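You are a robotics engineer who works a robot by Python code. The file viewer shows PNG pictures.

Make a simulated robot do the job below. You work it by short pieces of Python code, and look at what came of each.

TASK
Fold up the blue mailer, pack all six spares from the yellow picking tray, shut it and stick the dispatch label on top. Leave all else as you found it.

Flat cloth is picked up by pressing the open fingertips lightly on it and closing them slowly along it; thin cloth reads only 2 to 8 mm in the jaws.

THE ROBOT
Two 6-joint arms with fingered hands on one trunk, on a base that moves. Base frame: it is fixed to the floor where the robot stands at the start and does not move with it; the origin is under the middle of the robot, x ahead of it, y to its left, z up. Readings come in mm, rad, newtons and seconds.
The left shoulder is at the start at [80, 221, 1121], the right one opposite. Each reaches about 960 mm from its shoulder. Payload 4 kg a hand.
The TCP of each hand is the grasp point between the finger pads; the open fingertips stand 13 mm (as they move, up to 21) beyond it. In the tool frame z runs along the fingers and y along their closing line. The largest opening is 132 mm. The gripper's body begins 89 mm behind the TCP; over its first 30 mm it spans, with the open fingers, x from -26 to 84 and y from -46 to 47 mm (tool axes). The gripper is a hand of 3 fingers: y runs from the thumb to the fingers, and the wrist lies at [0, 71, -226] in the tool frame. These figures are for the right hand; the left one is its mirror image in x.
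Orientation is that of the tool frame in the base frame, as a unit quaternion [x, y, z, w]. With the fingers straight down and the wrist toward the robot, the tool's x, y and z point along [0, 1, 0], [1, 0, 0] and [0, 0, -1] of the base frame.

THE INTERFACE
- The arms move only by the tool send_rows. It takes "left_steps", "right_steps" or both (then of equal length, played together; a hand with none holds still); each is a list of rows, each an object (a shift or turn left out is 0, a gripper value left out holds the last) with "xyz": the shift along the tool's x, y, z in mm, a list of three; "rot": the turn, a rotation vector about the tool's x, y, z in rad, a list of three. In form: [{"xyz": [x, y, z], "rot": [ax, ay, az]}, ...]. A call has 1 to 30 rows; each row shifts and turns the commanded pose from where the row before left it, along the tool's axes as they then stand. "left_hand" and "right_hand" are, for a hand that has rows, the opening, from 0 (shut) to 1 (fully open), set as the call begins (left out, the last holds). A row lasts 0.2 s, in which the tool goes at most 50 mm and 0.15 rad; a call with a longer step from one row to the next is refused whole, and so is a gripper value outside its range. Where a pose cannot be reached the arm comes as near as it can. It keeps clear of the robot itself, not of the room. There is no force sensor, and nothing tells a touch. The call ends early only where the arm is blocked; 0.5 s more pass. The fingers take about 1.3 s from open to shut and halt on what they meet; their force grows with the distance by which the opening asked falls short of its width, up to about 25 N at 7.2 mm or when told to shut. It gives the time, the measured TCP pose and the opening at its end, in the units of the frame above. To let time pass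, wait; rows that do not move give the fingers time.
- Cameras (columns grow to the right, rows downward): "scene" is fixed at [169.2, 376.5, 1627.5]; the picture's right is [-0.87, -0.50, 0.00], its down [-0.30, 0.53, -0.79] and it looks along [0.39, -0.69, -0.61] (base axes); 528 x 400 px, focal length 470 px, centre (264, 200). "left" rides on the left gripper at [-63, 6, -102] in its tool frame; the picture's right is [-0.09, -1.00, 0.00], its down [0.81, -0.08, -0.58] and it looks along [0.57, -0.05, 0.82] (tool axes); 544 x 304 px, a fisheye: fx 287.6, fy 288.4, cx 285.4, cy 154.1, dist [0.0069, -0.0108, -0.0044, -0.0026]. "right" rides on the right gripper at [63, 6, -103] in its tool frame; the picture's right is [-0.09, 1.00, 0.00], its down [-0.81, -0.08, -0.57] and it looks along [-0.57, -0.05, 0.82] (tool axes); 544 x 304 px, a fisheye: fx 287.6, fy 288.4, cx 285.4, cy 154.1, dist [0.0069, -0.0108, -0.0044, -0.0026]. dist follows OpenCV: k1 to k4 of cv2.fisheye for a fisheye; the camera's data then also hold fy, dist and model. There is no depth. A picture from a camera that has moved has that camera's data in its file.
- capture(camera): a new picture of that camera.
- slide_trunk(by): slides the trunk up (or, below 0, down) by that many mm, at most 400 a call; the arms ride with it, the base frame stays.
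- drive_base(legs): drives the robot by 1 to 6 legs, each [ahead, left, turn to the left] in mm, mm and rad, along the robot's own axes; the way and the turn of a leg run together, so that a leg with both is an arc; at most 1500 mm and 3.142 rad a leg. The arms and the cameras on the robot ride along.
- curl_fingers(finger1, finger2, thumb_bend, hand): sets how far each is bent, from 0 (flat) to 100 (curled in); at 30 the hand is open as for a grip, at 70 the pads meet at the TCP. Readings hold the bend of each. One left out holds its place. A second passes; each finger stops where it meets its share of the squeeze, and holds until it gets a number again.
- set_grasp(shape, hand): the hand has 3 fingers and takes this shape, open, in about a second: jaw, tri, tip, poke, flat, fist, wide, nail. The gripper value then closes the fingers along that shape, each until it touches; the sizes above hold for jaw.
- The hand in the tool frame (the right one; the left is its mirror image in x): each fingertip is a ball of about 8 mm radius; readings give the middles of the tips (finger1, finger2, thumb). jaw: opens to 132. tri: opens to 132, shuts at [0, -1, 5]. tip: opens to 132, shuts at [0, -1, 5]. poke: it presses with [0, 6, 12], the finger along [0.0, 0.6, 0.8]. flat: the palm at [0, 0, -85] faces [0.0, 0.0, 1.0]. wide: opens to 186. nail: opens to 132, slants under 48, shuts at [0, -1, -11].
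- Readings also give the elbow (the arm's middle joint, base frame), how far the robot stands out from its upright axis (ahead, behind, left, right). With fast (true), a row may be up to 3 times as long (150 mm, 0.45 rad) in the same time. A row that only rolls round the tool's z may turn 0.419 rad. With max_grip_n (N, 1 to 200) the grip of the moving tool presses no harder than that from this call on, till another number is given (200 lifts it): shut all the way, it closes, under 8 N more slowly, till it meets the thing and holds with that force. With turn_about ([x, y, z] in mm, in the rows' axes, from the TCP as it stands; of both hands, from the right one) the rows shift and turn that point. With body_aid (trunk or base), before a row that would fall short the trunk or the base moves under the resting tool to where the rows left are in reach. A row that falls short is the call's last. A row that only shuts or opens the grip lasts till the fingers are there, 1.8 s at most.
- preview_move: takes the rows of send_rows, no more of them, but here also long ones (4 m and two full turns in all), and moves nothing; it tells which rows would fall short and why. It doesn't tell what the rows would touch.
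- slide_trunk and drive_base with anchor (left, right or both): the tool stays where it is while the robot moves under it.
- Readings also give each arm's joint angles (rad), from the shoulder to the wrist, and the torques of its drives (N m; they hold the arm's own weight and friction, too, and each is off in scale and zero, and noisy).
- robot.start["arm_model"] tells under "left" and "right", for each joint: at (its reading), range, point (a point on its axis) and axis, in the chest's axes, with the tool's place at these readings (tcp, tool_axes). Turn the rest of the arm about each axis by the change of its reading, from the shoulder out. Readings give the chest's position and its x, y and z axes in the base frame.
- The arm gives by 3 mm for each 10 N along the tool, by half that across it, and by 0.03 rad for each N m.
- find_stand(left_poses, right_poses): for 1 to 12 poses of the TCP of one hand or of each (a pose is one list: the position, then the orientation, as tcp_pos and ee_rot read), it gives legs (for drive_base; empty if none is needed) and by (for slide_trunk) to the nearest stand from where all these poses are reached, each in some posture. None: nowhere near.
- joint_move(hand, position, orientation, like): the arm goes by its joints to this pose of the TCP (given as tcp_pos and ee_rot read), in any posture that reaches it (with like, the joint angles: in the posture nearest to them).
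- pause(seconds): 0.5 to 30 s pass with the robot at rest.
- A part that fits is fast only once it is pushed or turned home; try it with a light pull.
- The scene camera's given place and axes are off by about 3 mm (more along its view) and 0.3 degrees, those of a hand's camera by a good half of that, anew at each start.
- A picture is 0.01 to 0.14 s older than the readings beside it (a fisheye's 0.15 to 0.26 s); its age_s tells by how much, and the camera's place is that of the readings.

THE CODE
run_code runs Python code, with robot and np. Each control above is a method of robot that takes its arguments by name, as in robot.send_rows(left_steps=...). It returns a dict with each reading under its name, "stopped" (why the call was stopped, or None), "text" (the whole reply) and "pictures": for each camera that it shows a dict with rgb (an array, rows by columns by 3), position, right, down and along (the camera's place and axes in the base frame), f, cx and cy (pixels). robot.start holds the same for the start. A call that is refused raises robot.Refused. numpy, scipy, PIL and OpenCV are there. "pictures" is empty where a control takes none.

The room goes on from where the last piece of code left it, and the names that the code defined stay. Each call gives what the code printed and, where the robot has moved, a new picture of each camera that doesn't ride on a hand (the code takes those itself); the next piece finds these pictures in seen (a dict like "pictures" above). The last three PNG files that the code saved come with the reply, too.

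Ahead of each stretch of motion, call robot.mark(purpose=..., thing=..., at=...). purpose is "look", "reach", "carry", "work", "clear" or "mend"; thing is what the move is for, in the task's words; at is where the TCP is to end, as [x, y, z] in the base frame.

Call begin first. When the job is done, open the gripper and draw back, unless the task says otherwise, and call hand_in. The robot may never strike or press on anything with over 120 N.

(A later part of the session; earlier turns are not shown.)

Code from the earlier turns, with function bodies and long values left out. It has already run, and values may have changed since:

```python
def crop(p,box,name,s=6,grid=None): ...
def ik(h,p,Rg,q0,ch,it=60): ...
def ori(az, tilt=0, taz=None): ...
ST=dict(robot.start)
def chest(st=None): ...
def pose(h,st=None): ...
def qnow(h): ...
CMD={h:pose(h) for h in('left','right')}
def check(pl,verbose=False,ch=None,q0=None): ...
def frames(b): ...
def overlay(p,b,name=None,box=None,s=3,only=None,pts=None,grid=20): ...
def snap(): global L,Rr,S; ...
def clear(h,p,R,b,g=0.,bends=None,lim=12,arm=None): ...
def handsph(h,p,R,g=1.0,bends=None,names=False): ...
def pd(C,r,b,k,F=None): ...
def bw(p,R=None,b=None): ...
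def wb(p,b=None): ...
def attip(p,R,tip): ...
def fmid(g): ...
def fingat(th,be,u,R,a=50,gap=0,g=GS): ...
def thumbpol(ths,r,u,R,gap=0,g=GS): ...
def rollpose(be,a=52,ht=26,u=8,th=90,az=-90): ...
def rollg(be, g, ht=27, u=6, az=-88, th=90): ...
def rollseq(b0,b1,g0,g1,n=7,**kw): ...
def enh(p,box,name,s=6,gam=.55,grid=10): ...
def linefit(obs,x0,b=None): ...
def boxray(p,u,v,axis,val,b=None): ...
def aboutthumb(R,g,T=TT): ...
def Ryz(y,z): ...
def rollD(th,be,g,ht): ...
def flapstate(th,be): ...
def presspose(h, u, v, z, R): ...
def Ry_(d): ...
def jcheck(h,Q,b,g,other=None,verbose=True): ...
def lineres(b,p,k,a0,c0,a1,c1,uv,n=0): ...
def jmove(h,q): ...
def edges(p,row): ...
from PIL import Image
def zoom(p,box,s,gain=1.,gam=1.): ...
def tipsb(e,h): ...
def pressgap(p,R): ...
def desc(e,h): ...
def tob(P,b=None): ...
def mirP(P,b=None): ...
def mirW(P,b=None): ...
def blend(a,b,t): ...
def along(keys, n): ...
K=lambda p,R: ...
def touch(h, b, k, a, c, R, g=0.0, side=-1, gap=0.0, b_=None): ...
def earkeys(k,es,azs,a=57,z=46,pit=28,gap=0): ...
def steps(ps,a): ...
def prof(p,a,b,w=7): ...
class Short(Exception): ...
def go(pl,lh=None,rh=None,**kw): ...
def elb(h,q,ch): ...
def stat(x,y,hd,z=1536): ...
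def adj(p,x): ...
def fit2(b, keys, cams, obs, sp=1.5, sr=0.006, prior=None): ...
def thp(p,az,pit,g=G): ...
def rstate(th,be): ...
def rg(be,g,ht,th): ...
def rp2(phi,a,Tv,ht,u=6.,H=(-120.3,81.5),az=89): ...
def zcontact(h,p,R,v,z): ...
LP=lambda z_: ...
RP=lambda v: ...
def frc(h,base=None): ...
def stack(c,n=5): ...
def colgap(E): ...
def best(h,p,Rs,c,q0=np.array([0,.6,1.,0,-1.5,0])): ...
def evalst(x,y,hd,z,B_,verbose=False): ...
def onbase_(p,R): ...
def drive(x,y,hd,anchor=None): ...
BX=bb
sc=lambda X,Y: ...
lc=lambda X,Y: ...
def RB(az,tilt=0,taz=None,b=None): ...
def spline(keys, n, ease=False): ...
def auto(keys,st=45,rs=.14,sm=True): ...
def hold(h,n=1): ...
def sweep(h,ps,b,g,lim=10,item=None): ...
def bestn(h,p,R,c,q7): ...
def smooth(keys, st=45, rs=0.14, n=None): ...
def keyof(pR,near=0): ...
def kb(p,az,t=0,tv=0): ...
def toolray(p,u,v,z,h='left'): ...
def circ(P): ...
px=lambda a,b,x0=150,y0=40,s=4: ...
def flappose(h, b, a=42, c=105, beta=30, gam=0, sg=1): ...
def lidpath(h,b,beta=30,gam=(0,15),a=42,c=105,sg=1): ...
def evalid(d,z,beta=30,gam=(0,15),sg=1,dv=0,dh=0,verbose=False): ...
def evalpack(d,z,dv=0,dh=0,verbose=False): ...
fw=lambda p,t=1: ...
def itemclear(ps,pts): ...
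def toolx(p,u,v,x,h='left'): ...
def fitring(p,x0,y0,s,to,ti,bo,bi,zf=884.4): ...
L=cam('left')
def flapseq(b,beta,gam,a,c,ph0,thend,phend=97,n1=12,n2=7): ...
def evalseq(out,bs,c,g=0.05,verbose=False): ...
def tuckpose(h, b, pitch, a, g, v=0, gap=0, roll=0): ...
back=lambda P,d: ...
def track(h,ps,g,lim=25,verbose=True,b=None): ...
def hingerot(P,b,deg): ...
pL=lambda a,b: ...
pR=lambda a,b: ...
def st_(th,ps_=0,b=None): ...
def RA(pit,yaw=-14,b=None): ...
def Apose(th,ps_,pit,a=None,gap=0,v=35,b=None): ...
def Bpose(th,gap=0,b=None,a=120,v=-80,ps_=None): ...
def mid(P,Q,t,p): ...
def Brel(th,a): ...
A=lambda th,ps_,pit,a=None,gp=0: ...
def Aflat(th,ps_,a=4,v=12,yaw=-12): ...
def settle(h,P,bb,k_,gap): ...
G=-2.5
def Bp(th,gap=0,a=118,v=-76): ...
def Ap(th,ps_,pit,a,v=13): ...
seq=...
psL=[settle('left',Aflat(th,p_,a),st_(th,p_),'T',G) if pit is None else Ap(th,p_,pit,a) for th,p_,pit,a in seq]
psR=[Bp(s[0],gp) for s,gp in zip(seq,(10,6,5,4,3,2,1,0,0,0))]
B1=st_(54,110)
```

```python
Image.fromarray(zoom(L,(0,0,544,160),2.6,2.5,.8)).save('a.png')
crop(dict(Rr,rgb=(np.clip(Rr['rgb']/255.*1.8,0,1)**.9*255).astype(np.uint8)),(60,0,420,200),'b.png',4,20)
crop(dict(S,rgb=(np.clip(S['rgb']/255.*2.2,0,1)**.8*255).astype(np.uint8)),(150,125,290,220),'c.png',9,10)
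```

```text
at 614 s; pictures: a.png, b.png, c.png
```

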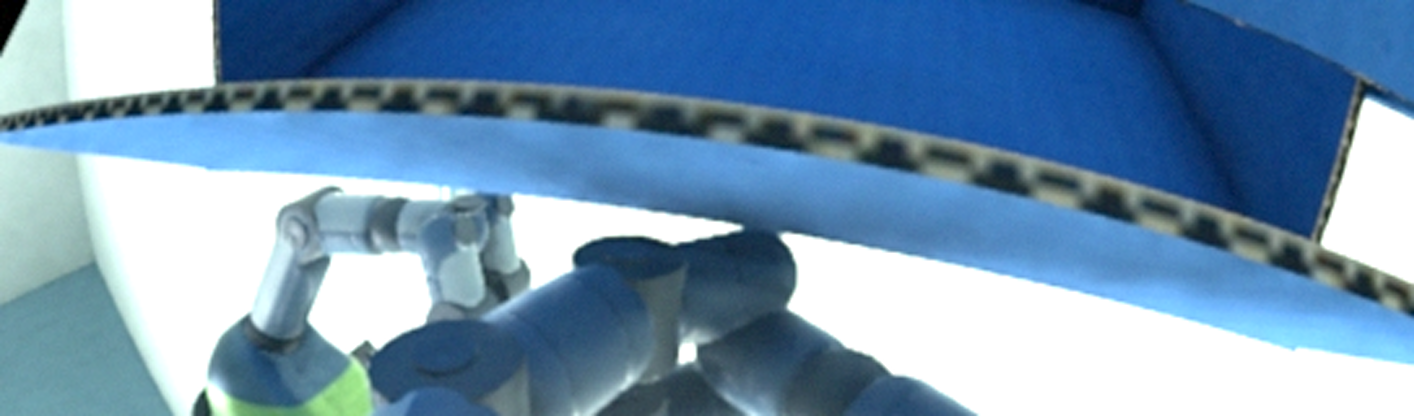

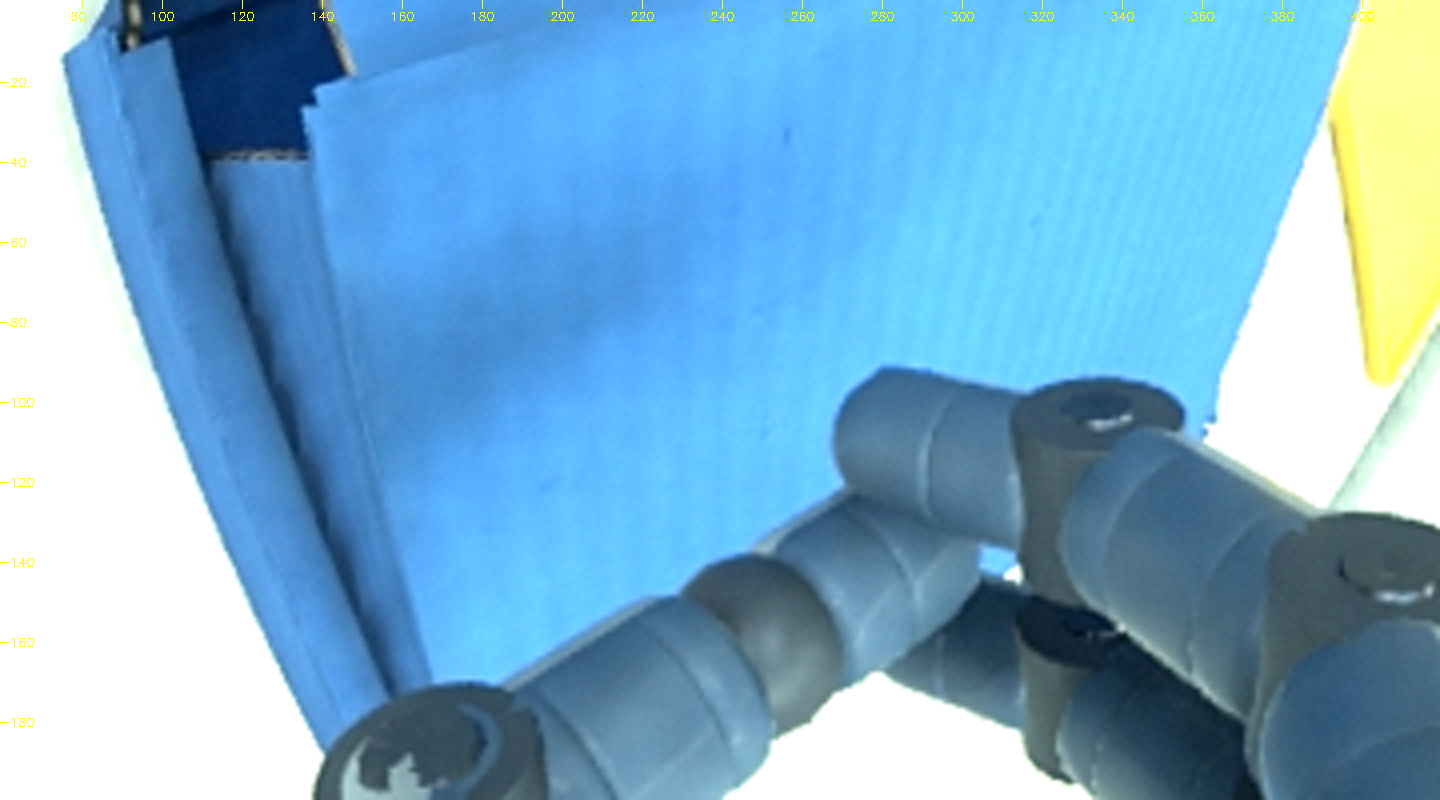

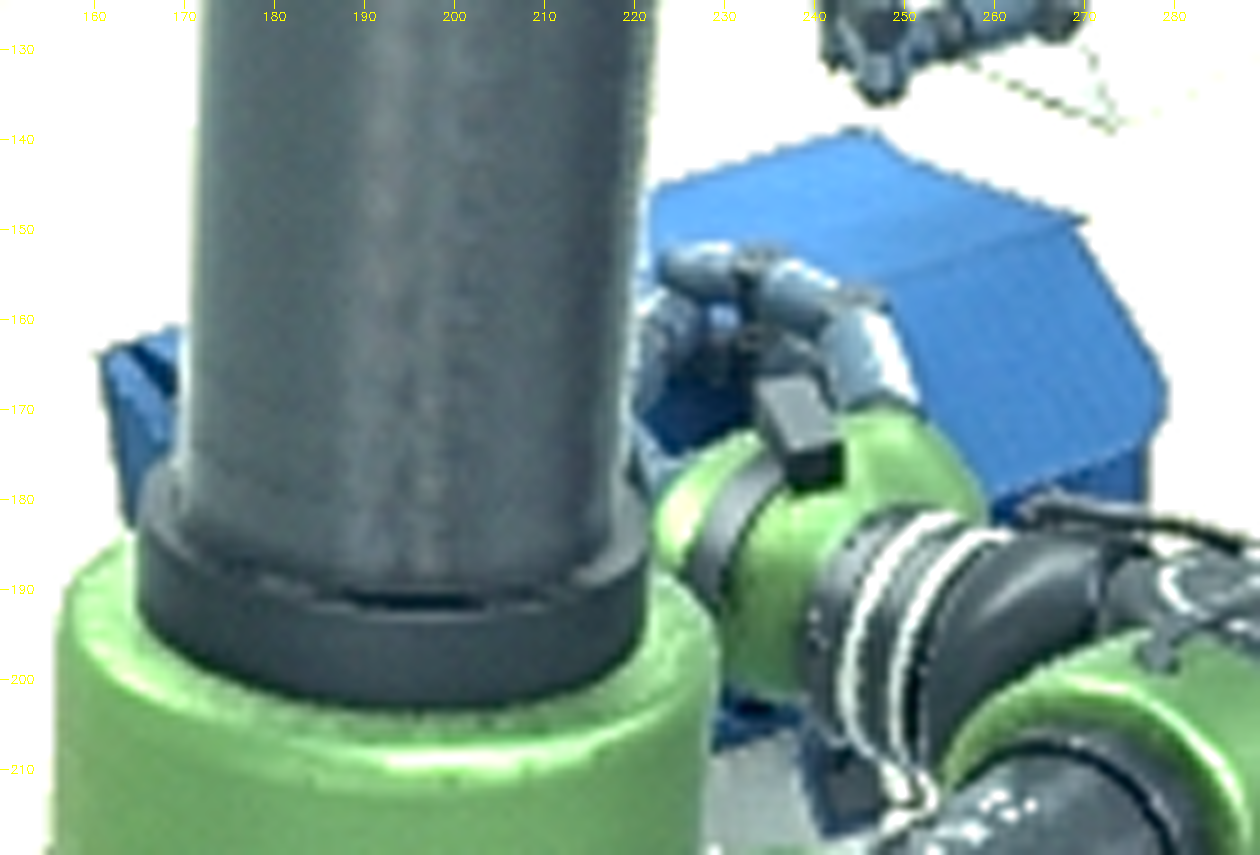

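```python
obs=[(1,'OR',0,-81.5,-1.2,75.5,14),(1,'SR',7.5,-79,-1.2,101.5,9.5),(1,'lid',159.5,-117,-1.2,138,22),(1,'lid',152,-117,-1.2,135.5,27),(1,'B',80,124.5,-1.2,363.5,104),
(0,'lid',160,-117,-1.2,80,64.5),(0,'lid',160,117,-1.2,498,134),(0,'lid',0,116,1.2,438,5),
(2,'T',66.5,-105,0,278,171.5),(2,'lid',160,-117,-1.2,270.3,148.8),(2,'B',80,-124.5,0,245,138.8),(2,'B',80,124.5,0,160.7,163.7)]
B1=dict(st_(72,45))
B2,cs=fit2(B1,['x','y','yaw','lid','B','T'],[L,Rr,S],obs,prior={'B':3},sp=2)
Image.fromarray(np.vstack([overlay(cs[0],B2,None,(0,0,544,200),2,only=['lid','DL','DR','T','F']),overlay(cs[1],B2,None,(0,0,544,304),2,only=['OR','SR','SL','lid','DR','T','F'])])).save('a.png')
overlay(cs[2],B2,'c.png',(150,125,290,220),8,only=['OL','SL','SR','lid','T','F'])
F=frames(B2);print('theta',B2['lid']+B2['B']-90,'crease',wb(F['T'][0],B2).round(),'edge',wb(F['T'][0]+F['T'][1][:,0]*71,B2).round(),'A',wb(pose('left')[0],B2).round(),'B',wb(pose('right')[0],B2).round())
C,r=handsph('left',*pose('left'),0.);print(pd(C,r,B2,'T',F).min(),pd(C,r,B2,'lid',F).min())
```

```text
{'x': 780.9, 'y': -443.6, 'yaw': -29.4, 'lid': 70.6, 'B': 91.5, 'T': 45.8} res [ 1.6  1.2  3.9 10.4  0.8  0.3  0.1  0.8  0.8  0.4  0.5  0.5] cam [[-0.885, 1.066, 4.039, -0.002, -0.006, 0.001], [0.894, -1.281, 2.123, -0.003, -0.005, -0.004], [-0.012, 0.142, 0.136, -0.0, -0.001, 0.002]]
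theta 72.08574400377506 crease [-72.  -0. 129.] edge [-135.   -0.   96.] A [-84.  19. 145.] B [-16. -78. 161.]
-0.6422994161290336 2.183161903234688
at 614 s; pictures: a.png, c.png
```

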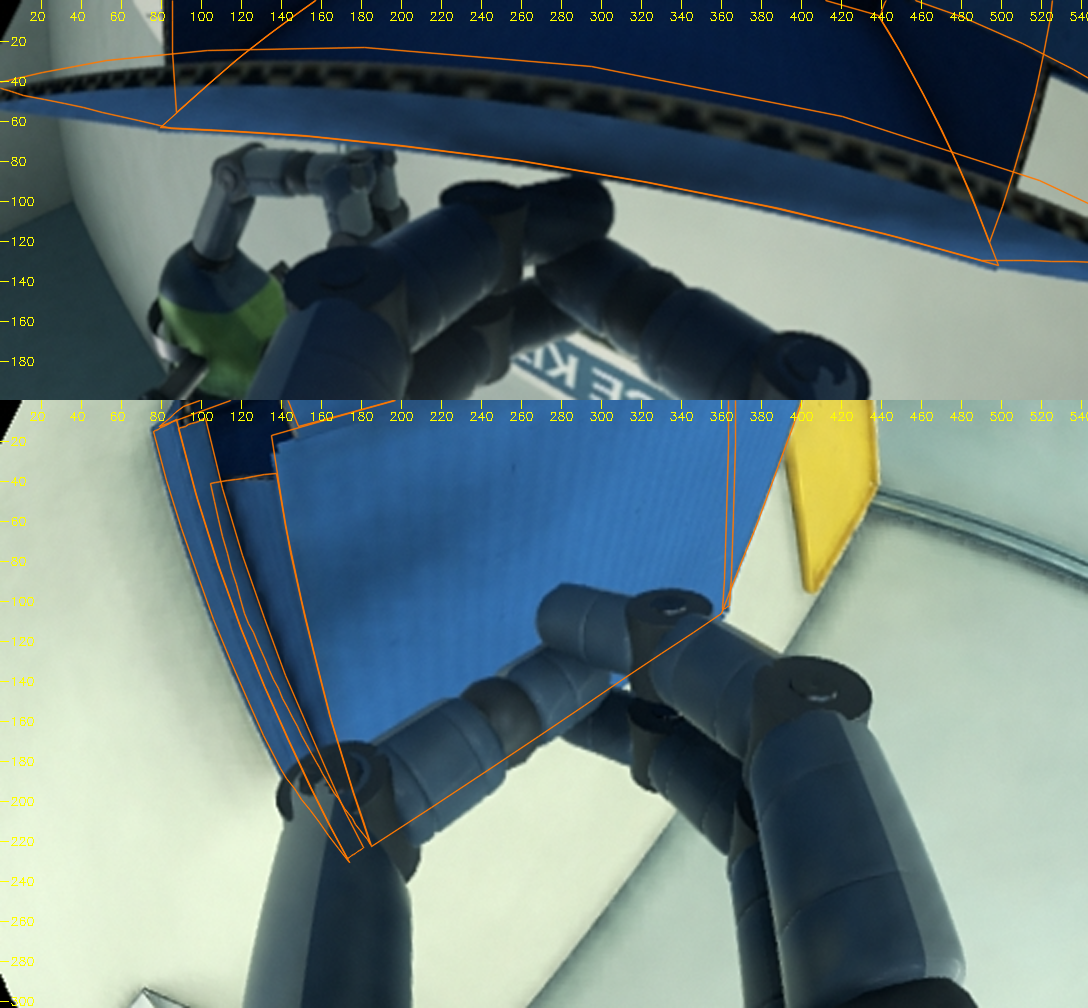

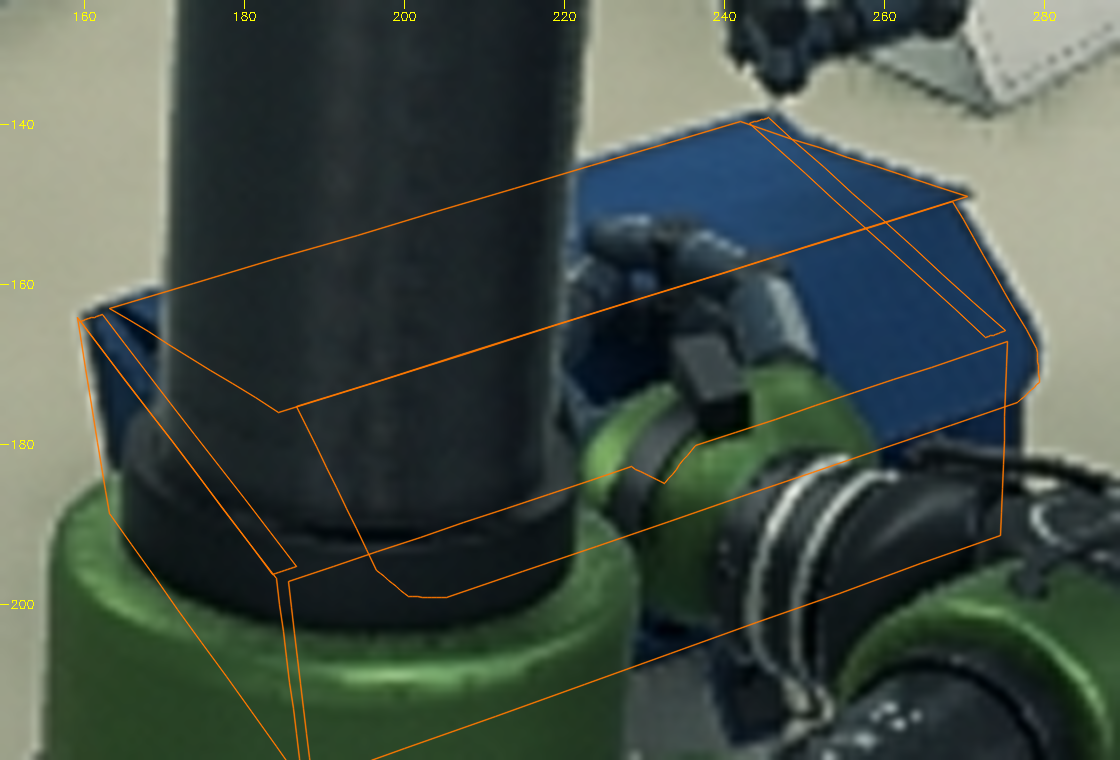

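```python
BX.update(x=780.5,y=-443.4,yaw=-29.3,B=90.,lid=72.,T=44.,DL=89,DR=89)
robot.mark(purpose='mend',thing='tuck flap of the mailer lid',at=bw([-112,15,192]).round().tolist())
psL=spline([CMD['left'],(bw([-88,19,175]),RA(92,-12)),(bw([-112,15,192]),RA(98,-12))],5);check({'left':psL})
go({'left':psL});print(ST['left_joint torques'],ST['right_joint torques'])
snap();B1=BX
Image.fromarray(np.vstack([overlay(L,B1,None,(0,0,544,200),2,only=['SL','SR','lid','DL','DR','T','F']),overlay(Rr,B1,None,(0,0,544,304),2,only=['OR','SR','lid','DR','T','F'])])).save('a.png')
overlay(S,B1,'c.png',(150,110,290,220),8,only=['OL','SL','SR','lid','T','F'])
```

```text
left rows 5 margin 0.33 err 0.0 jump 0.05 |q6|min 1.51 elbow zmin 1178 q [-1.3  -0.43  1.7  -1.65 -1.68  0.38]
left tcp [ 688.8 -374.4 1073.2] dev [-1.4  1.1 -1.6] rotdev [-0.011, -0.003, 0.003] grip 0.0 q [-1.32 -0.44  1.7  -1.64 -1.7   0.4 ]
[0.03, 0.36, 0.99, 6.64, -1.22, -0.4, 0.13] [-2.69, 8.61, -0.68, 6.46, 0.22, 0.33, -0.03]
at 618 s; pictures: scene, a.png, c.png
```

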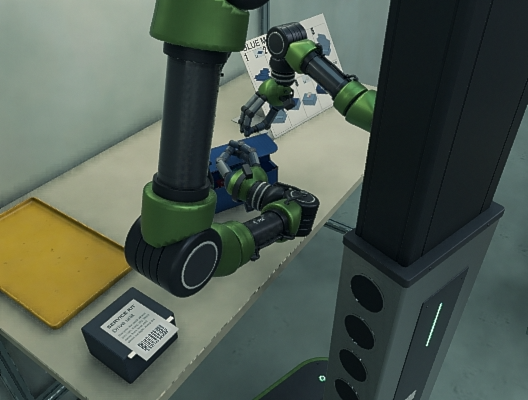

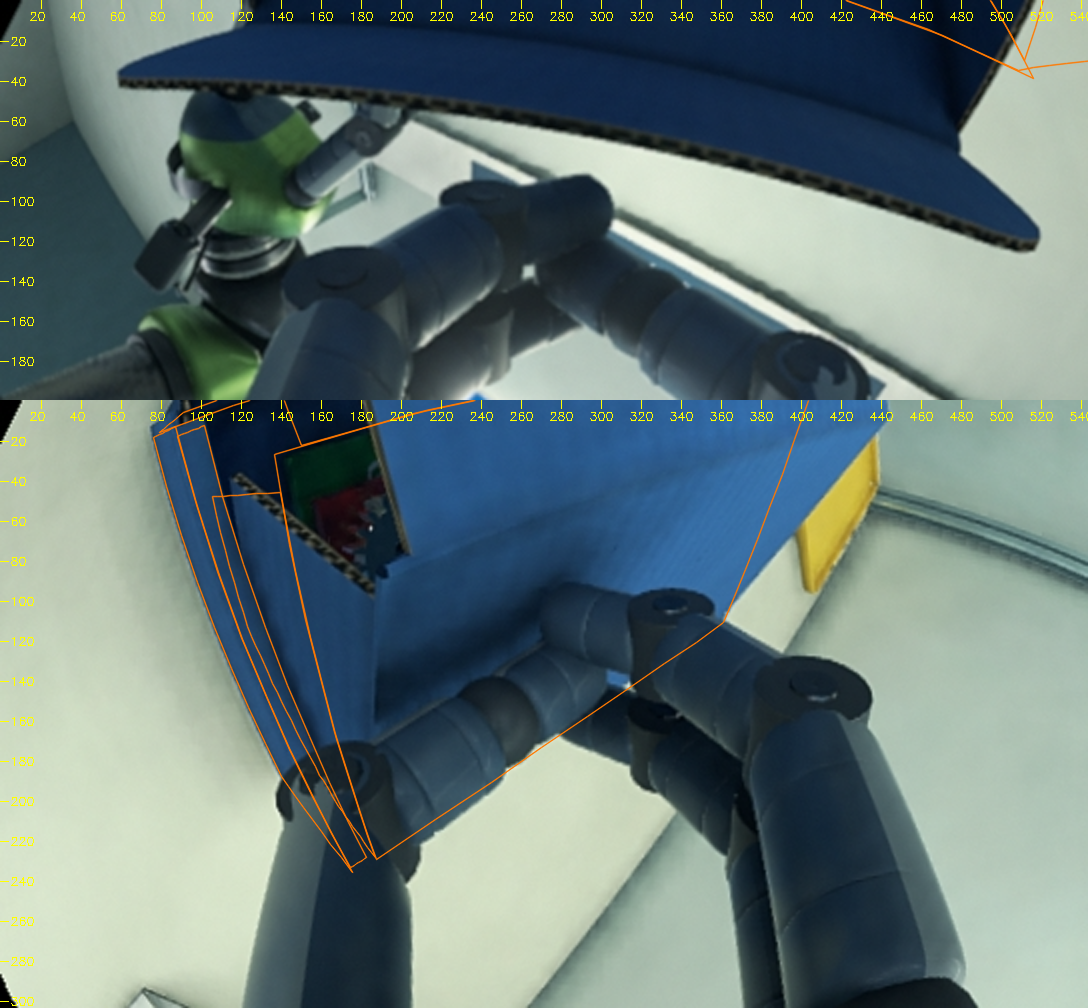

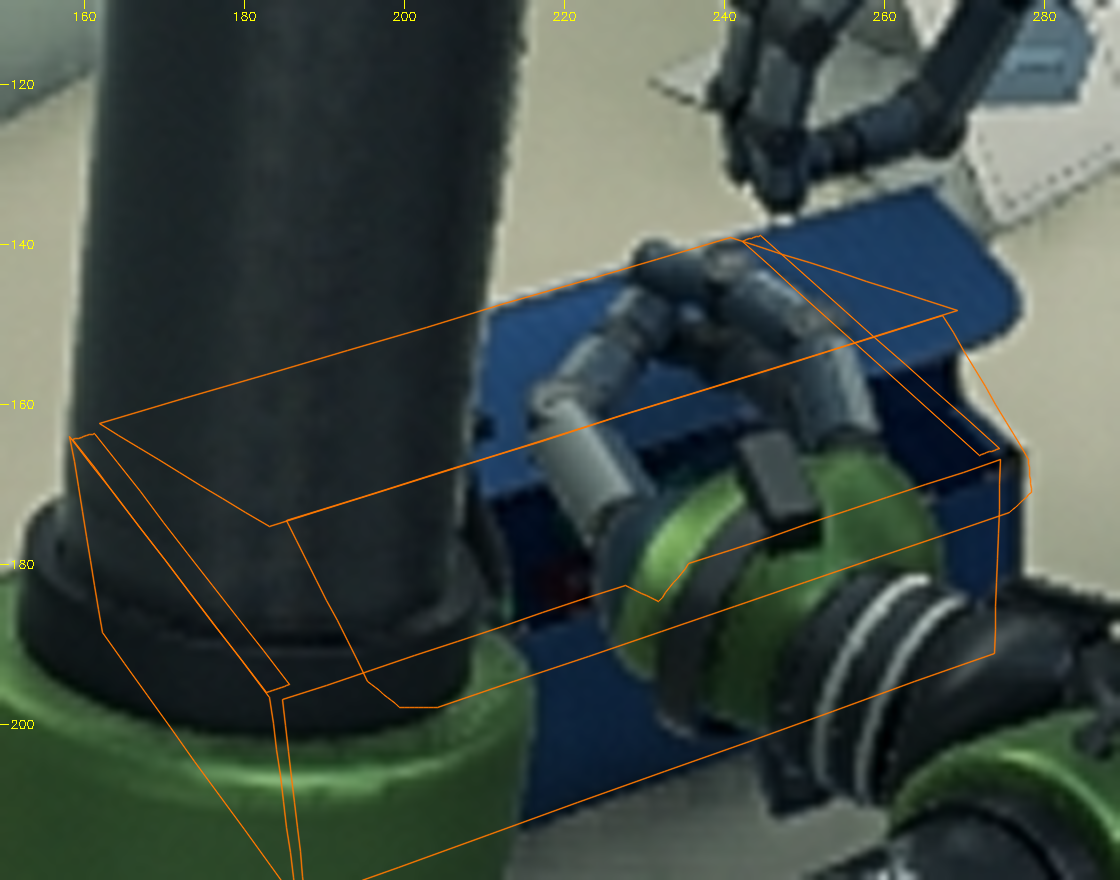

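```python
obs=[(1,'OR',0,-81.5,-1.2,75.5,14),(1,'SR',7.5,-79,-1.2,101.5,9.5),(1,'lid',159.5,-117,-1.2,190,85),(1,'T',0,111,-1.2,441,14),(1,'DR',70,123.5,-1.2,116,39),
(0,'T',66.5,105,0,517,121),(0,'T',66.5,-105,0,59.5,39),(0,'lid',160,117,0,479,72),
(2,'T',66.5,-105,0,276.5,148.5),(2,'lid',160,-117,-1.2,265.8,132.5),(2,'OR',79.5,-81.5,-1.2,277,166)]
B1=dict(st_(58,42))
B2,cs=fit2(B1,['x','y','yaw','lid','B','T'],[L,Rr,S],obs,prior={'B':2},sp=2)
Image.fromarray(np.vstack([overlay(cs[0],B2,None,(0,0,544,200),2,only=['lid','DL','DR','T','F']),overlay(cs[1],B2,None,(0,0,544,304),2,only=['OR','SR','SL','lid','DR','T','F'])])).save('a.png')
F=frames(B2);print('theta',B2['lid']+B2['B']-90,'crease',wb(F['T'][0],B2).round(),'edge',wb(F['T'][0]+F['T'][1][:,0]*71,B2).round(),'A',wb(pose('left')[0],B2).round(),'B',wb(pose('right')[0],B2).round())
for h,k_ in(('left','T'),('right','lid')):C,r=handsph(h,*pose(h),0.);print(pd(C,r,B2,k_,F).min())
```

```text
{'x': 783.2, 'y': -446.1, 'yaw': -31.3, 'lid': 56.1, 'B': 91.0, 'T': 40.0} res [0.8 2.6 0.3 1.4 2.8 0.4 0.6 0.3 0.5 1.2 0.9] cam [[0.509, 0.563, 4.011, -0.008, 0.0, -0.0], [-0.755, -0.688, 2.369, 0.001, -0.011, 0.002], [0.213, 0.11, 0.0, 0.001, -0.002, 0.002]]
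theta 57.1412876985155 crease [-54.   0. 166.] edge [-124.   -0.  158.] A [-118.   12.  190.] B [-15. -78. 161.]
9.81161258976244
-0.22514973524297477
at 618 s; pictures: a.png
```

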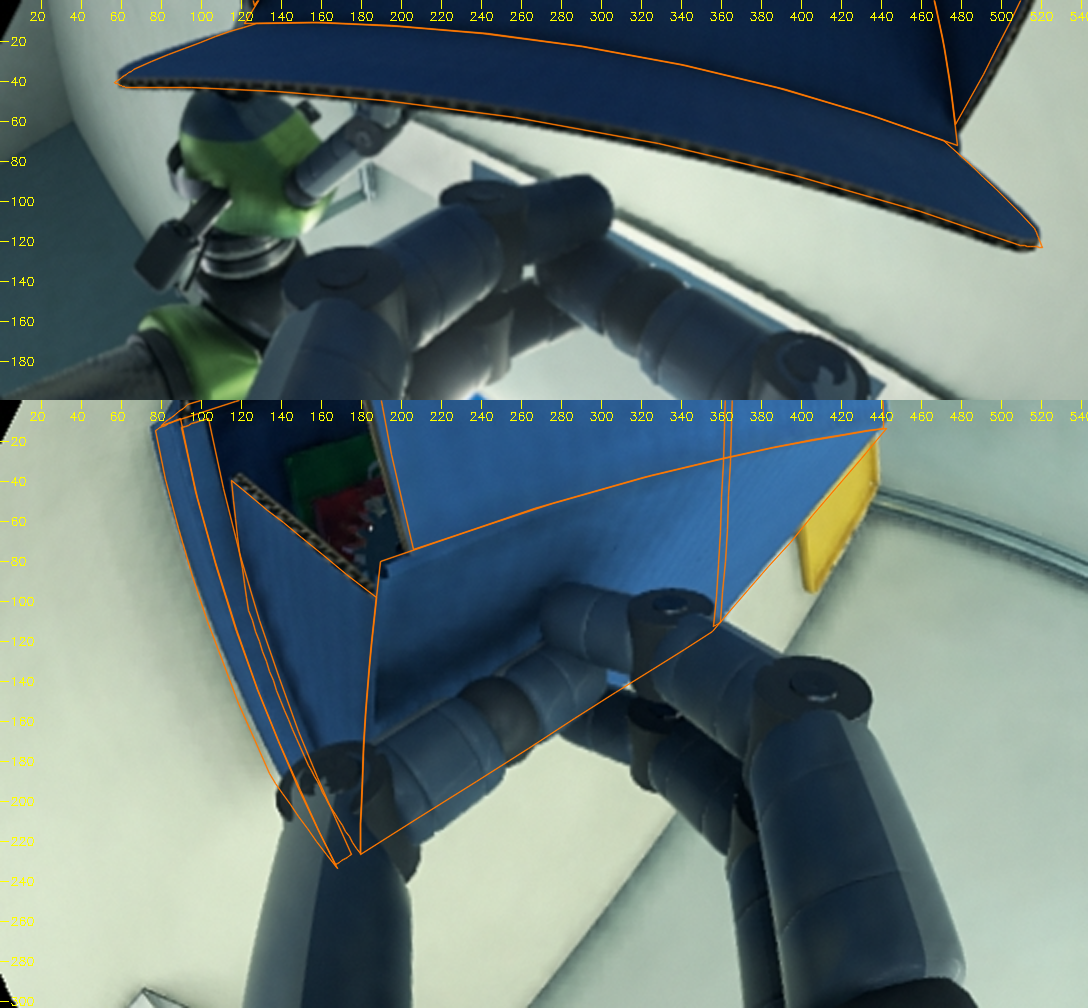

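```python
BX.update(x=781.6,y=-444.6,yaw=-30.1,B=90.,lid=57.,T=41.)
Rb_=frames(BX)['base'][1]
RS=Ry_(np.radians(0)) if False else None
Rst=ori(90,42,100)
PS=touch('right',BX,'B',62,-12,Rst,0.,-1,-1.)
print(wb(PS[0]),clear('right',*PS,BX,0.,lim=25))
psR=spline([CMD['right'],mid(CMD['right'],PS,.3,[40,-60,152]),mid(CMD['right'],PS,.9,[112,-28,118]),(PS[0]+Rb_[:,0]*5+[0,0,8],PS[1])],7)+[PS]
Q=track('right',psR,0.,lim=15)
PA0=Apose(57,41,108,None,3,v=0);psL=along([CMD['left'],PA0],len(psR));print(wb(CMD['left'][0]).round(),wb(PA0[0]).round());Q=track('left',psL[-1:],0.,lim=15)
```

```text
[102.4  -13.98  64.23] ['B:f1tip -1o', 'lid:f1d -0o']
0 [ 10. -69. 157.] [-0.11  0.02  1.92  0.07 -1.92 -1.28] 0 col 137 card 225 ['lid:f1tip 9o']
1 [ 34. -61. 152.] [-0.12  0.1   1.81  0.07 -1.91 -1.29] 0 col 162 card 204 []
2 [ 58. -52. 143.] [-0.12  0.18  1.69  0.07 -1.89 -1.29] 0 col 186 card 186 []
3 [ 80. -42. 133.] [-0.13  0.26  1.56  0.06 -1.86 -1.29] 0 col 211 card 171 []
4 [100. -32. 119.] [-0.14  0.33  1.41  0.06 -1.82 -1.3 ] 0 col 234 card 159 []
5 [110. -22.  97.] [-0.15  0.38  1.27  0.06 -1.75 -1.29] 0 col 249 card 152 ['B:f1tip 15o', 'lid:f1tip 15o']
6 [107. -14.  72.] [-0.17  0.39  1.18  0.06 -1.68 -1.28] 0 col 251 card 149 ['B:f1tip 4o', 'lid:f1d 4o']
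7 [102. -14.  64.] [-0.17  0.38  1.18  0.06 -1.67 -1.28] 0 col 247 card 150 ['B:f1tip -1o', 'lid:f1d -0o']
[-114.   14.  192.] [-117.    7.  185.]
0 [-117.    7.  185.] [-1.27 -0.39  1.53 -1.78 -1.69  0.62] 0 col 158 card 412 ['T:f1m 4o']
at 618 s; pictures: none, as the robot has not moved
```

```python
Rst=ori(90,43,106);PS=touch('right',BX,'B',60,-10,Rst,0.,-1,-1.5)
psR=spline([CMD['right'],mid(CMD['right'],PS,.3,[40,-60,152]),mid(CMD['right'],PS,.9,[114,-26,118]),(PS[0]+Rb_[:,0]*5+[0,0,6],PS[1])],7)+[PS]
print(clear('right',*PS,BX,0.,lim=25));psL=[CMD['left']]*4+along([CMD['left'],PA0],4);check({'left':psL,'right':psR})
go({'left':psL,'right':psR});print(ST['left_joint torques'],ST['right_joint torques'])
snap();B1=BX
Image.fromarray(np.vstack([overlay(L,B1,None,(0,0,544,200),2,only=['SL','SR','lid','DL','DR','T','F']),overlay(Rr,B1,None,(0,0,544,304),2,only=['OR','SR','SL','lid','B','T'])])).save('a.png')
overlay(S,B1,'c.png',(150,110,290,220),8,only=['OL','SL','SR','lid','T','F'])
```

```text
['B:f1tip -2o', 'lid:f1d 0o']
left rows 8 margin 0.32 err 0.1 jump 0.06 |q6|min 1.68 elbow zmin 1174 q [-1.27 -0.39  1.53 -1.78 -1.69  0.62]
right rows 8 margin 0.08 err 0.0 jump 0.17 |q6|min 1.69 elbow zmin 1163 q [-0.17  0.44  1.07  0.08 -1.69 -1.32]
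left tcp [ 684.  -379.5 1066.2] dev [-0.1  0.7 -1.6] rotdev [-0.008, 0.002, 0.005] grip 0.0 q [-1.3  -0.38  1.52 -1.77 -1.72  0.62]
right tcp [ 863.1 -506.3  945.8] dev [-0.8 -0.1  0.8] rotdev [-0.001, 0.0, 0.01] grip 0.2 q [-0.16  0.43  1.1   0.08 -1.7  -1.32]
[0.32, -0.43, 0.63, 6.67, -0.95, -0.42, 0.06] [-2.61, 16.94, -0.64, 6.7, 0.25, 0.15, -0.06]
at 626 s; pictures: scene, a.png, c.png
```

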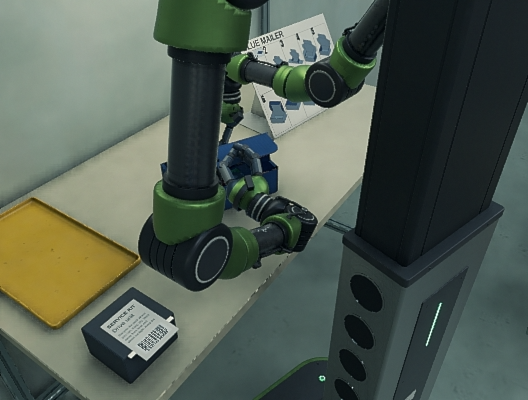

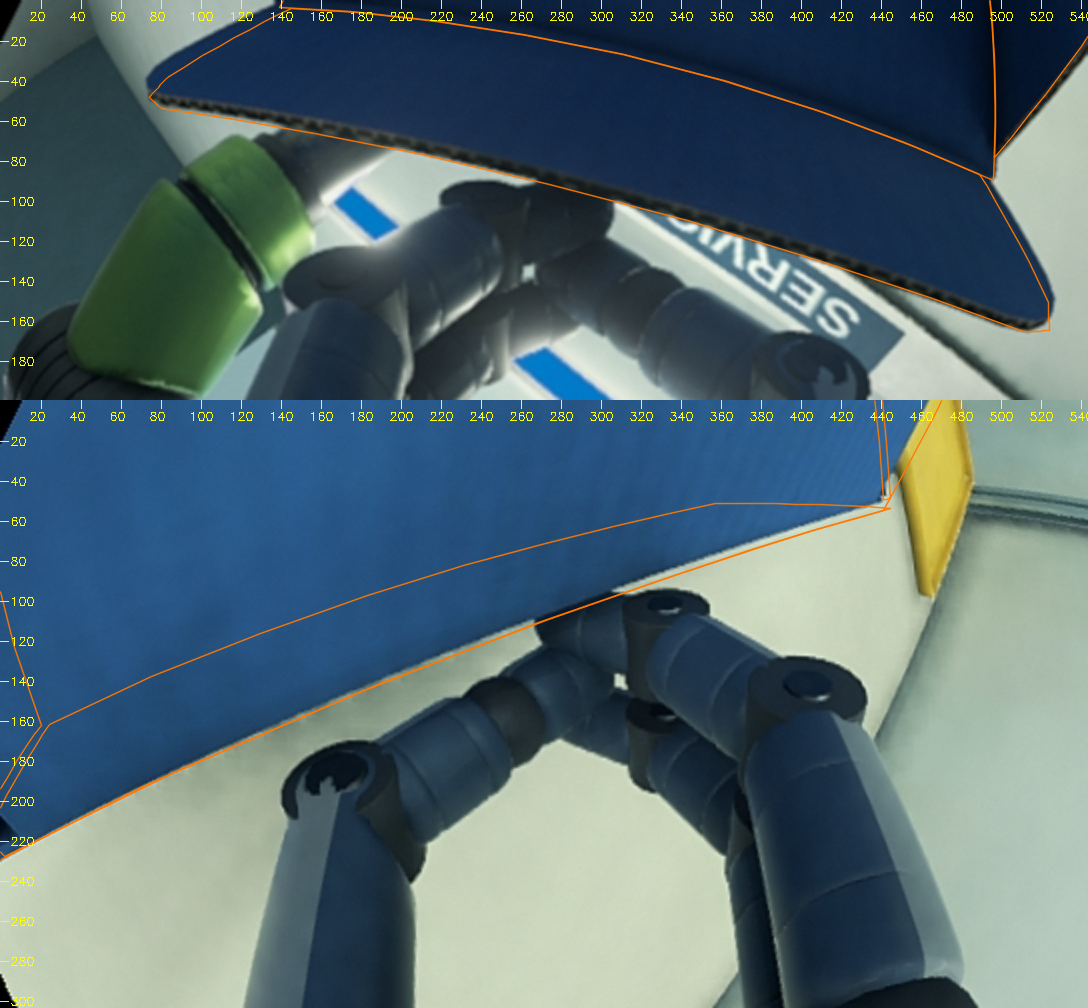

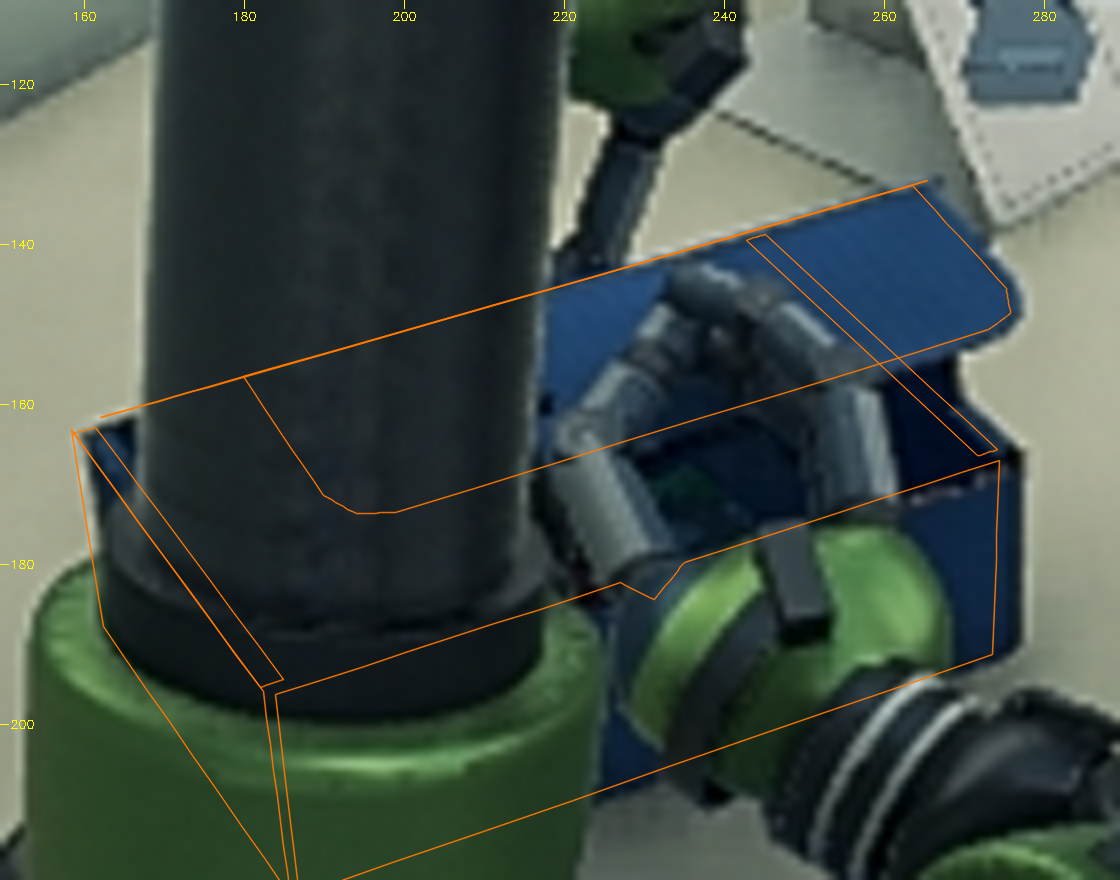

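```python
def Ap(th,ps_,pit,a,v=-3): return Apose(th,ps_,pit,a,G+.5 if a else -1.5,v=v)
seq=[(56.5,45,110,None),(56,52,113,None),(55.5,58,115,None),(55,64,114,54.5),(55,71,111,53),(55,78,107,51.5),(55,85,102,50)]
psL=[Ap(*s) for s in seq];print([wb(P[0]).round().tolist() for P in psL],steps(psL,CMD['left']));check({'left':psL});print(clear('left',*psL[3],st_(55,64),0.,lim=30,arm=ik('left',*psL[3],qnow('left'),chest())[0]))
robot.mark(purpose='work',thing='tuck flap of the mailer lid',at=Ap(70,100,85,40)[0].round().tolist())
go({'left':psL});print(ST['left_joint torques'],ST['right_joint torques'])
snap();B1=st_(55,85)
Image.fromarray(np.vstack([overlay(L,B1,None,(0,0,544,240),2,only=['SL','SR','lid','DL','DR','T','F']),overlay(Rr,B1,None,(0,0,544,240),2,only=['OR','SR','SL','lid','B'])])).save('a.png')
overlay(S,B1,'c.png',(150,110,290,220),8,only=['OL','SL','SR','lid','T','F'])
```

```text
[[-115.0, 4.0, 178.0], [-113.0, 4.0, 171.0], [-111.0, 4.0, 166.0], [-108.0, 3.0, 160.0], [-103.0, 3.0, 155.0], [-98.0, 3.0, 151.0], [-92.0, 3.0, 148.0]] (np.float64(8.1), np.float64(0.087))
left rows 7 margin 0.27 err 0.0 jump 0.10 |q6|min 1.58 elbow zmin 1165 q [-1.2  -0.33  1.44 -1.74 -1.58  0.6 ]
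['T:f1tip -2o', 'table:wrist 11']
left tcp [ 700.  -395.7 1031.5] dev [-3.6  0.6  1.2] rotdev [-0.01, -0.003, 0.004] grip 0.0 q [-1.22 -0.33  1.44 -1.73 -1.61  0.61]
[1.37, 1.15, 0.85, 5.5, -0.01, 0.21, -0.39] [-3.49, 15.86, -0.67, 5.63, 0.51, -0.51, -0.36]
at 631 s; pictures: scene, a.png, c.png
```

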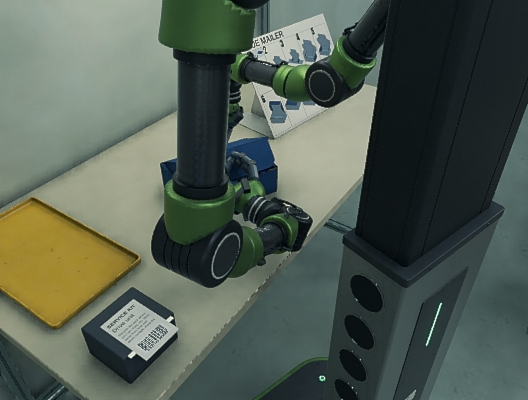

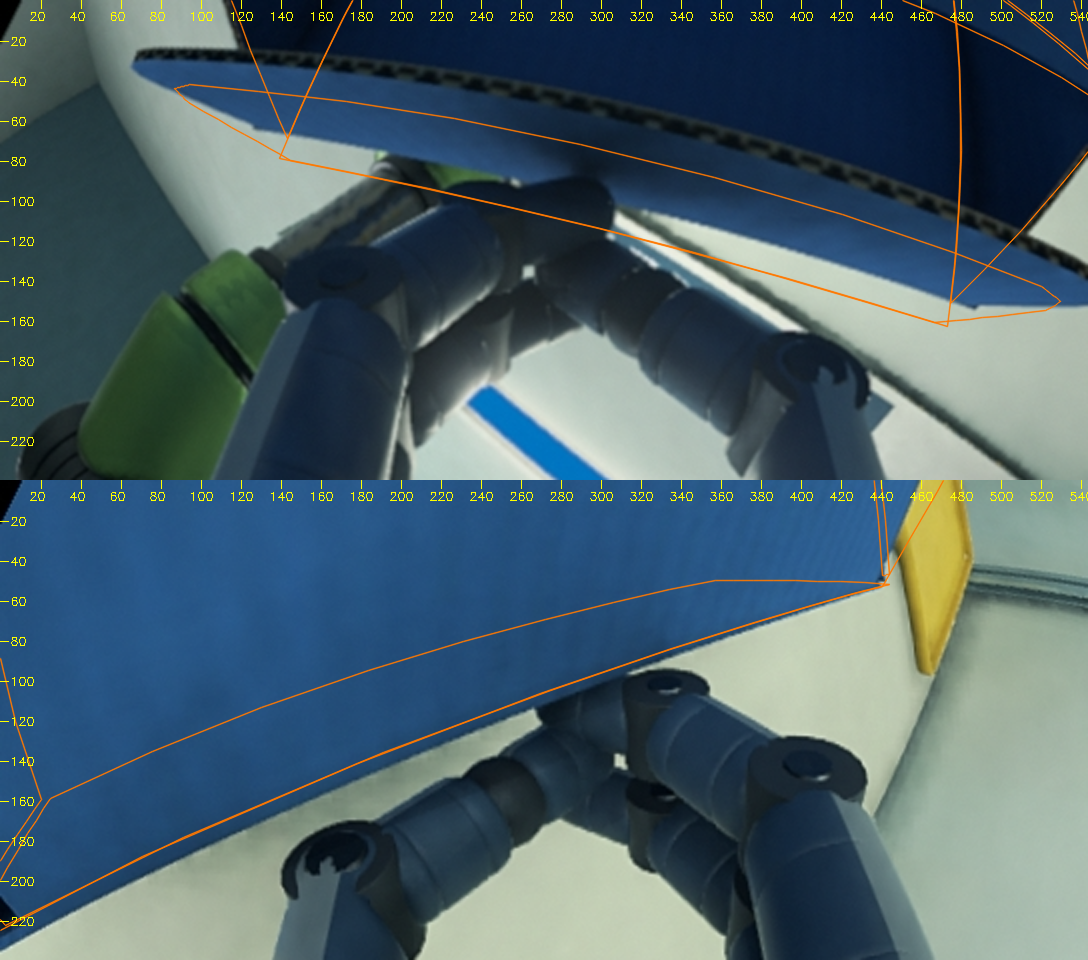

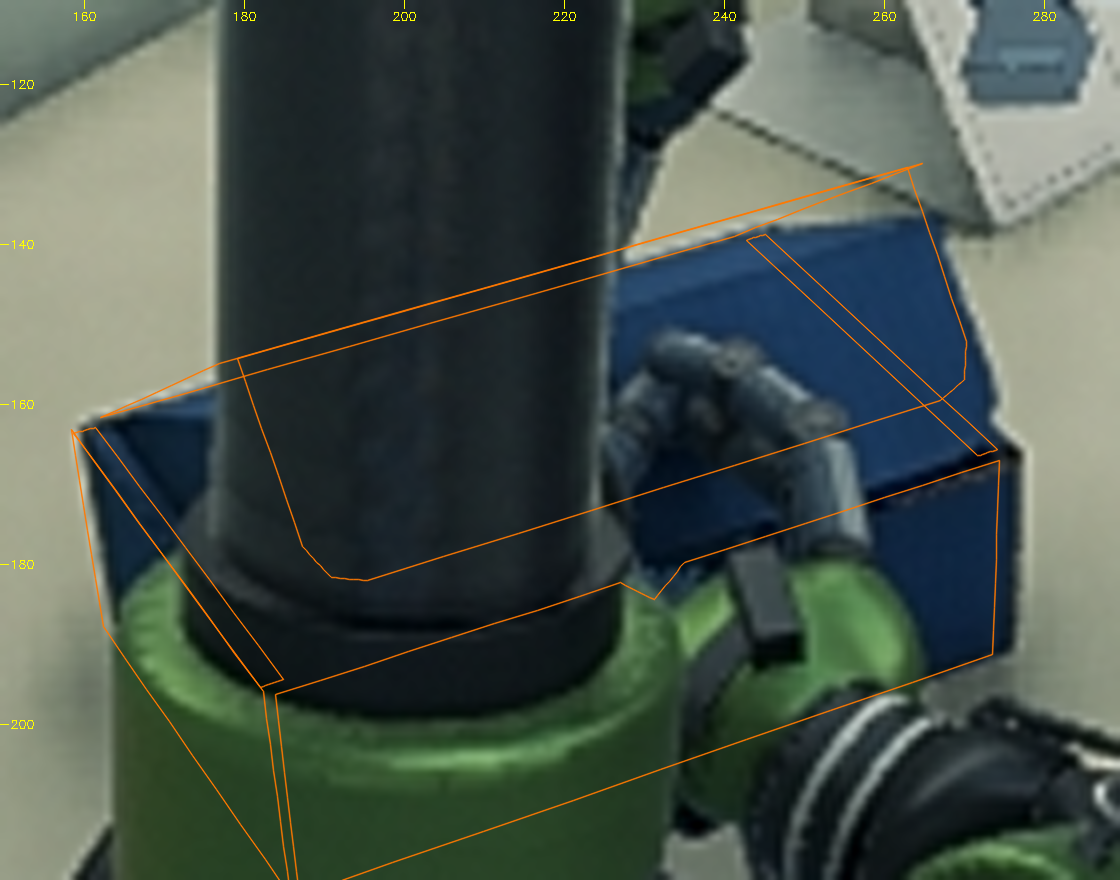

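```python
obs=[(0,'T',66.5,-105,0,67.5,29),(0,'lid',160,-117,-1.2,126,64.5),(0,'lid',160,117,-1.2,487,153.5),(1,'B',80,124.5,-1.2,440.5,52.5),
(2,'T',66.5,-105,0,273.3,163.3),(2,'lid',160,-117,-1.2,267.5,136.2),(2,'OR',79.5,-81.5,-1.2,277,166),(2,'OL',79.5,-81.5,-1.2,160,162.5),(2,'OR',0,-81.5,-1.2,276,190.5)]
B2,cs=fit2(st_(61,73),['x','y','yaw','lid','B','T'],[L,Rr,S],obs,prior={'B':2,'x':3,'y':3,'yaw':1},sp=2)
Image.fromarray(overlay(cs[0],B2,None,(0,0,544,200),2.5,only=['lid','DL','DR','T','F'])).save('a.png')
F=frames(B2);print('theta',B2['lid']+B2['B']-90,'crease',wb(F['T'][0],B2).round(),'edge',wb(F['T'][0]+F['T'][1][:,0]*71,B2).round(),'A',wb(pose('left')[0],B2).round(),'B',wb(pose('right')[0],B2).round())
P,R=pose('left');print('ball on tuck',((P+R@np.array(ST['left_fingertips'][0])-F['T'][0])@F['T'][1]).round(1))
```

```text
{'x': 781.1, 'y': -445.8, 'yaw': -30.2, 'lid': 62.2, 'B': 89.4, 'T': 75.6} res [0.4 0.4 0.1 0.4 0.2 0.7 0.5 0.6 0.1] cam [[-0.858, 0.467, 0.697, -0.001, -0.001, 0.0], [1.028, -0.101, 1.681, 0.002, -0.002, -0.002], [0.102, 0.141, 0.066, 0.0, -0.001, 0.002]]
theta 61.634066408495926 crease [-58.   0. 156.] edge [-106.    0.  103.] A [-95.   3. 149.] B [102. -12.  64.]
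ball on tuck [ 34.   -0.1 -12.2]
at 631 s; pictures: a.png
```

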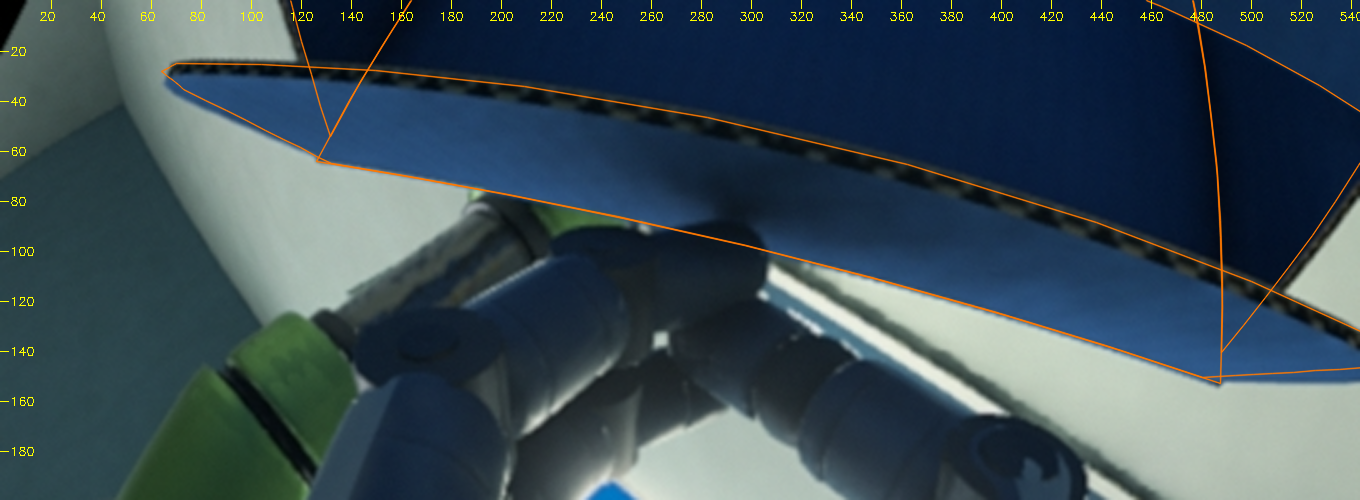

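```python
BX.update({k:float(B2[k]) for k in('x','y','yaw','B','lid','T')});Rb_=frames(BX)['base'][1]
def ballm(th,ps_,a):
    F=frames(st_(th,ps_));return F['T'][0]+F['T'][1]@np.array([a,0,-9.2])
TIP=np.array([-12,2,4.]);b0=CMD['left'][0]+CMD['left'][1]@TIP;m0=ballm(61.6,75.6,35)
def Arel(th,ps_,a,pit): return attip(b0+ballm(th,ps_,a)-m0,RA(pit),TIP)
psL=[Arel(*s) for s in((61,82,34,100),(60.7,89,33,98),(60.5,95,32,96),(60.5,101,31,94),(60.5,105,31,92))]
print([wb(P[0]).round().tolist() for P in psL],steps(psL,CMD['left']));check({'left':psL})
go({'left':psL});print(ST['left_joint torques'],ST['right_joint torques'])
snap();B1=st_(60.5,105)
Image.fromarray(np.vstack([overlay(L,B1,None,(0,0,544,240),2,only=['SL','SR','lid','DL','DR','T','F']),overlay(Rr,B1,None,(0,0,544,240),2,only=['OR','SR','SL','lid','B'])])).save('a.png')
overlay(S,B1,'c.png',(150,110,290,220),8,only=['OL','SL','SR','lid','T','F'])
```

```text
[[-88.0, 4.0, 147.0], [-84.0, 4.0, 146.0], [-80.0, 4.0, 145.0], [-77.0, 3.0, 144.0], [-75.0, 3.0, 143.0]] (np.float64(4.2), np.float64(0.035))
left rows 5 margin 0.45 err 0.0 jump 0.06 |q6|min 1.46 elbow zmin 1170 q [-1.14 -0.37  1.58 -1.64 -1.46  0.38]
left tcp [ 714.4 -402.3 1027.4] dev [-3.9  3.1  1.7] rotdev [-0.006, -0.004, 0.002] grip 0.0 q [-1.17 -0.37  1.58 -1.64 -1.49  0.39]
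[1.58, 0.97, 0.84, 6.1, -0.43, 0.18, -0.22] [-4.19, 14.52, -0.56, 5.46, 0.69, -1.02, -0.55]
at 637 s; pictures: scene, a.png, c.png
```

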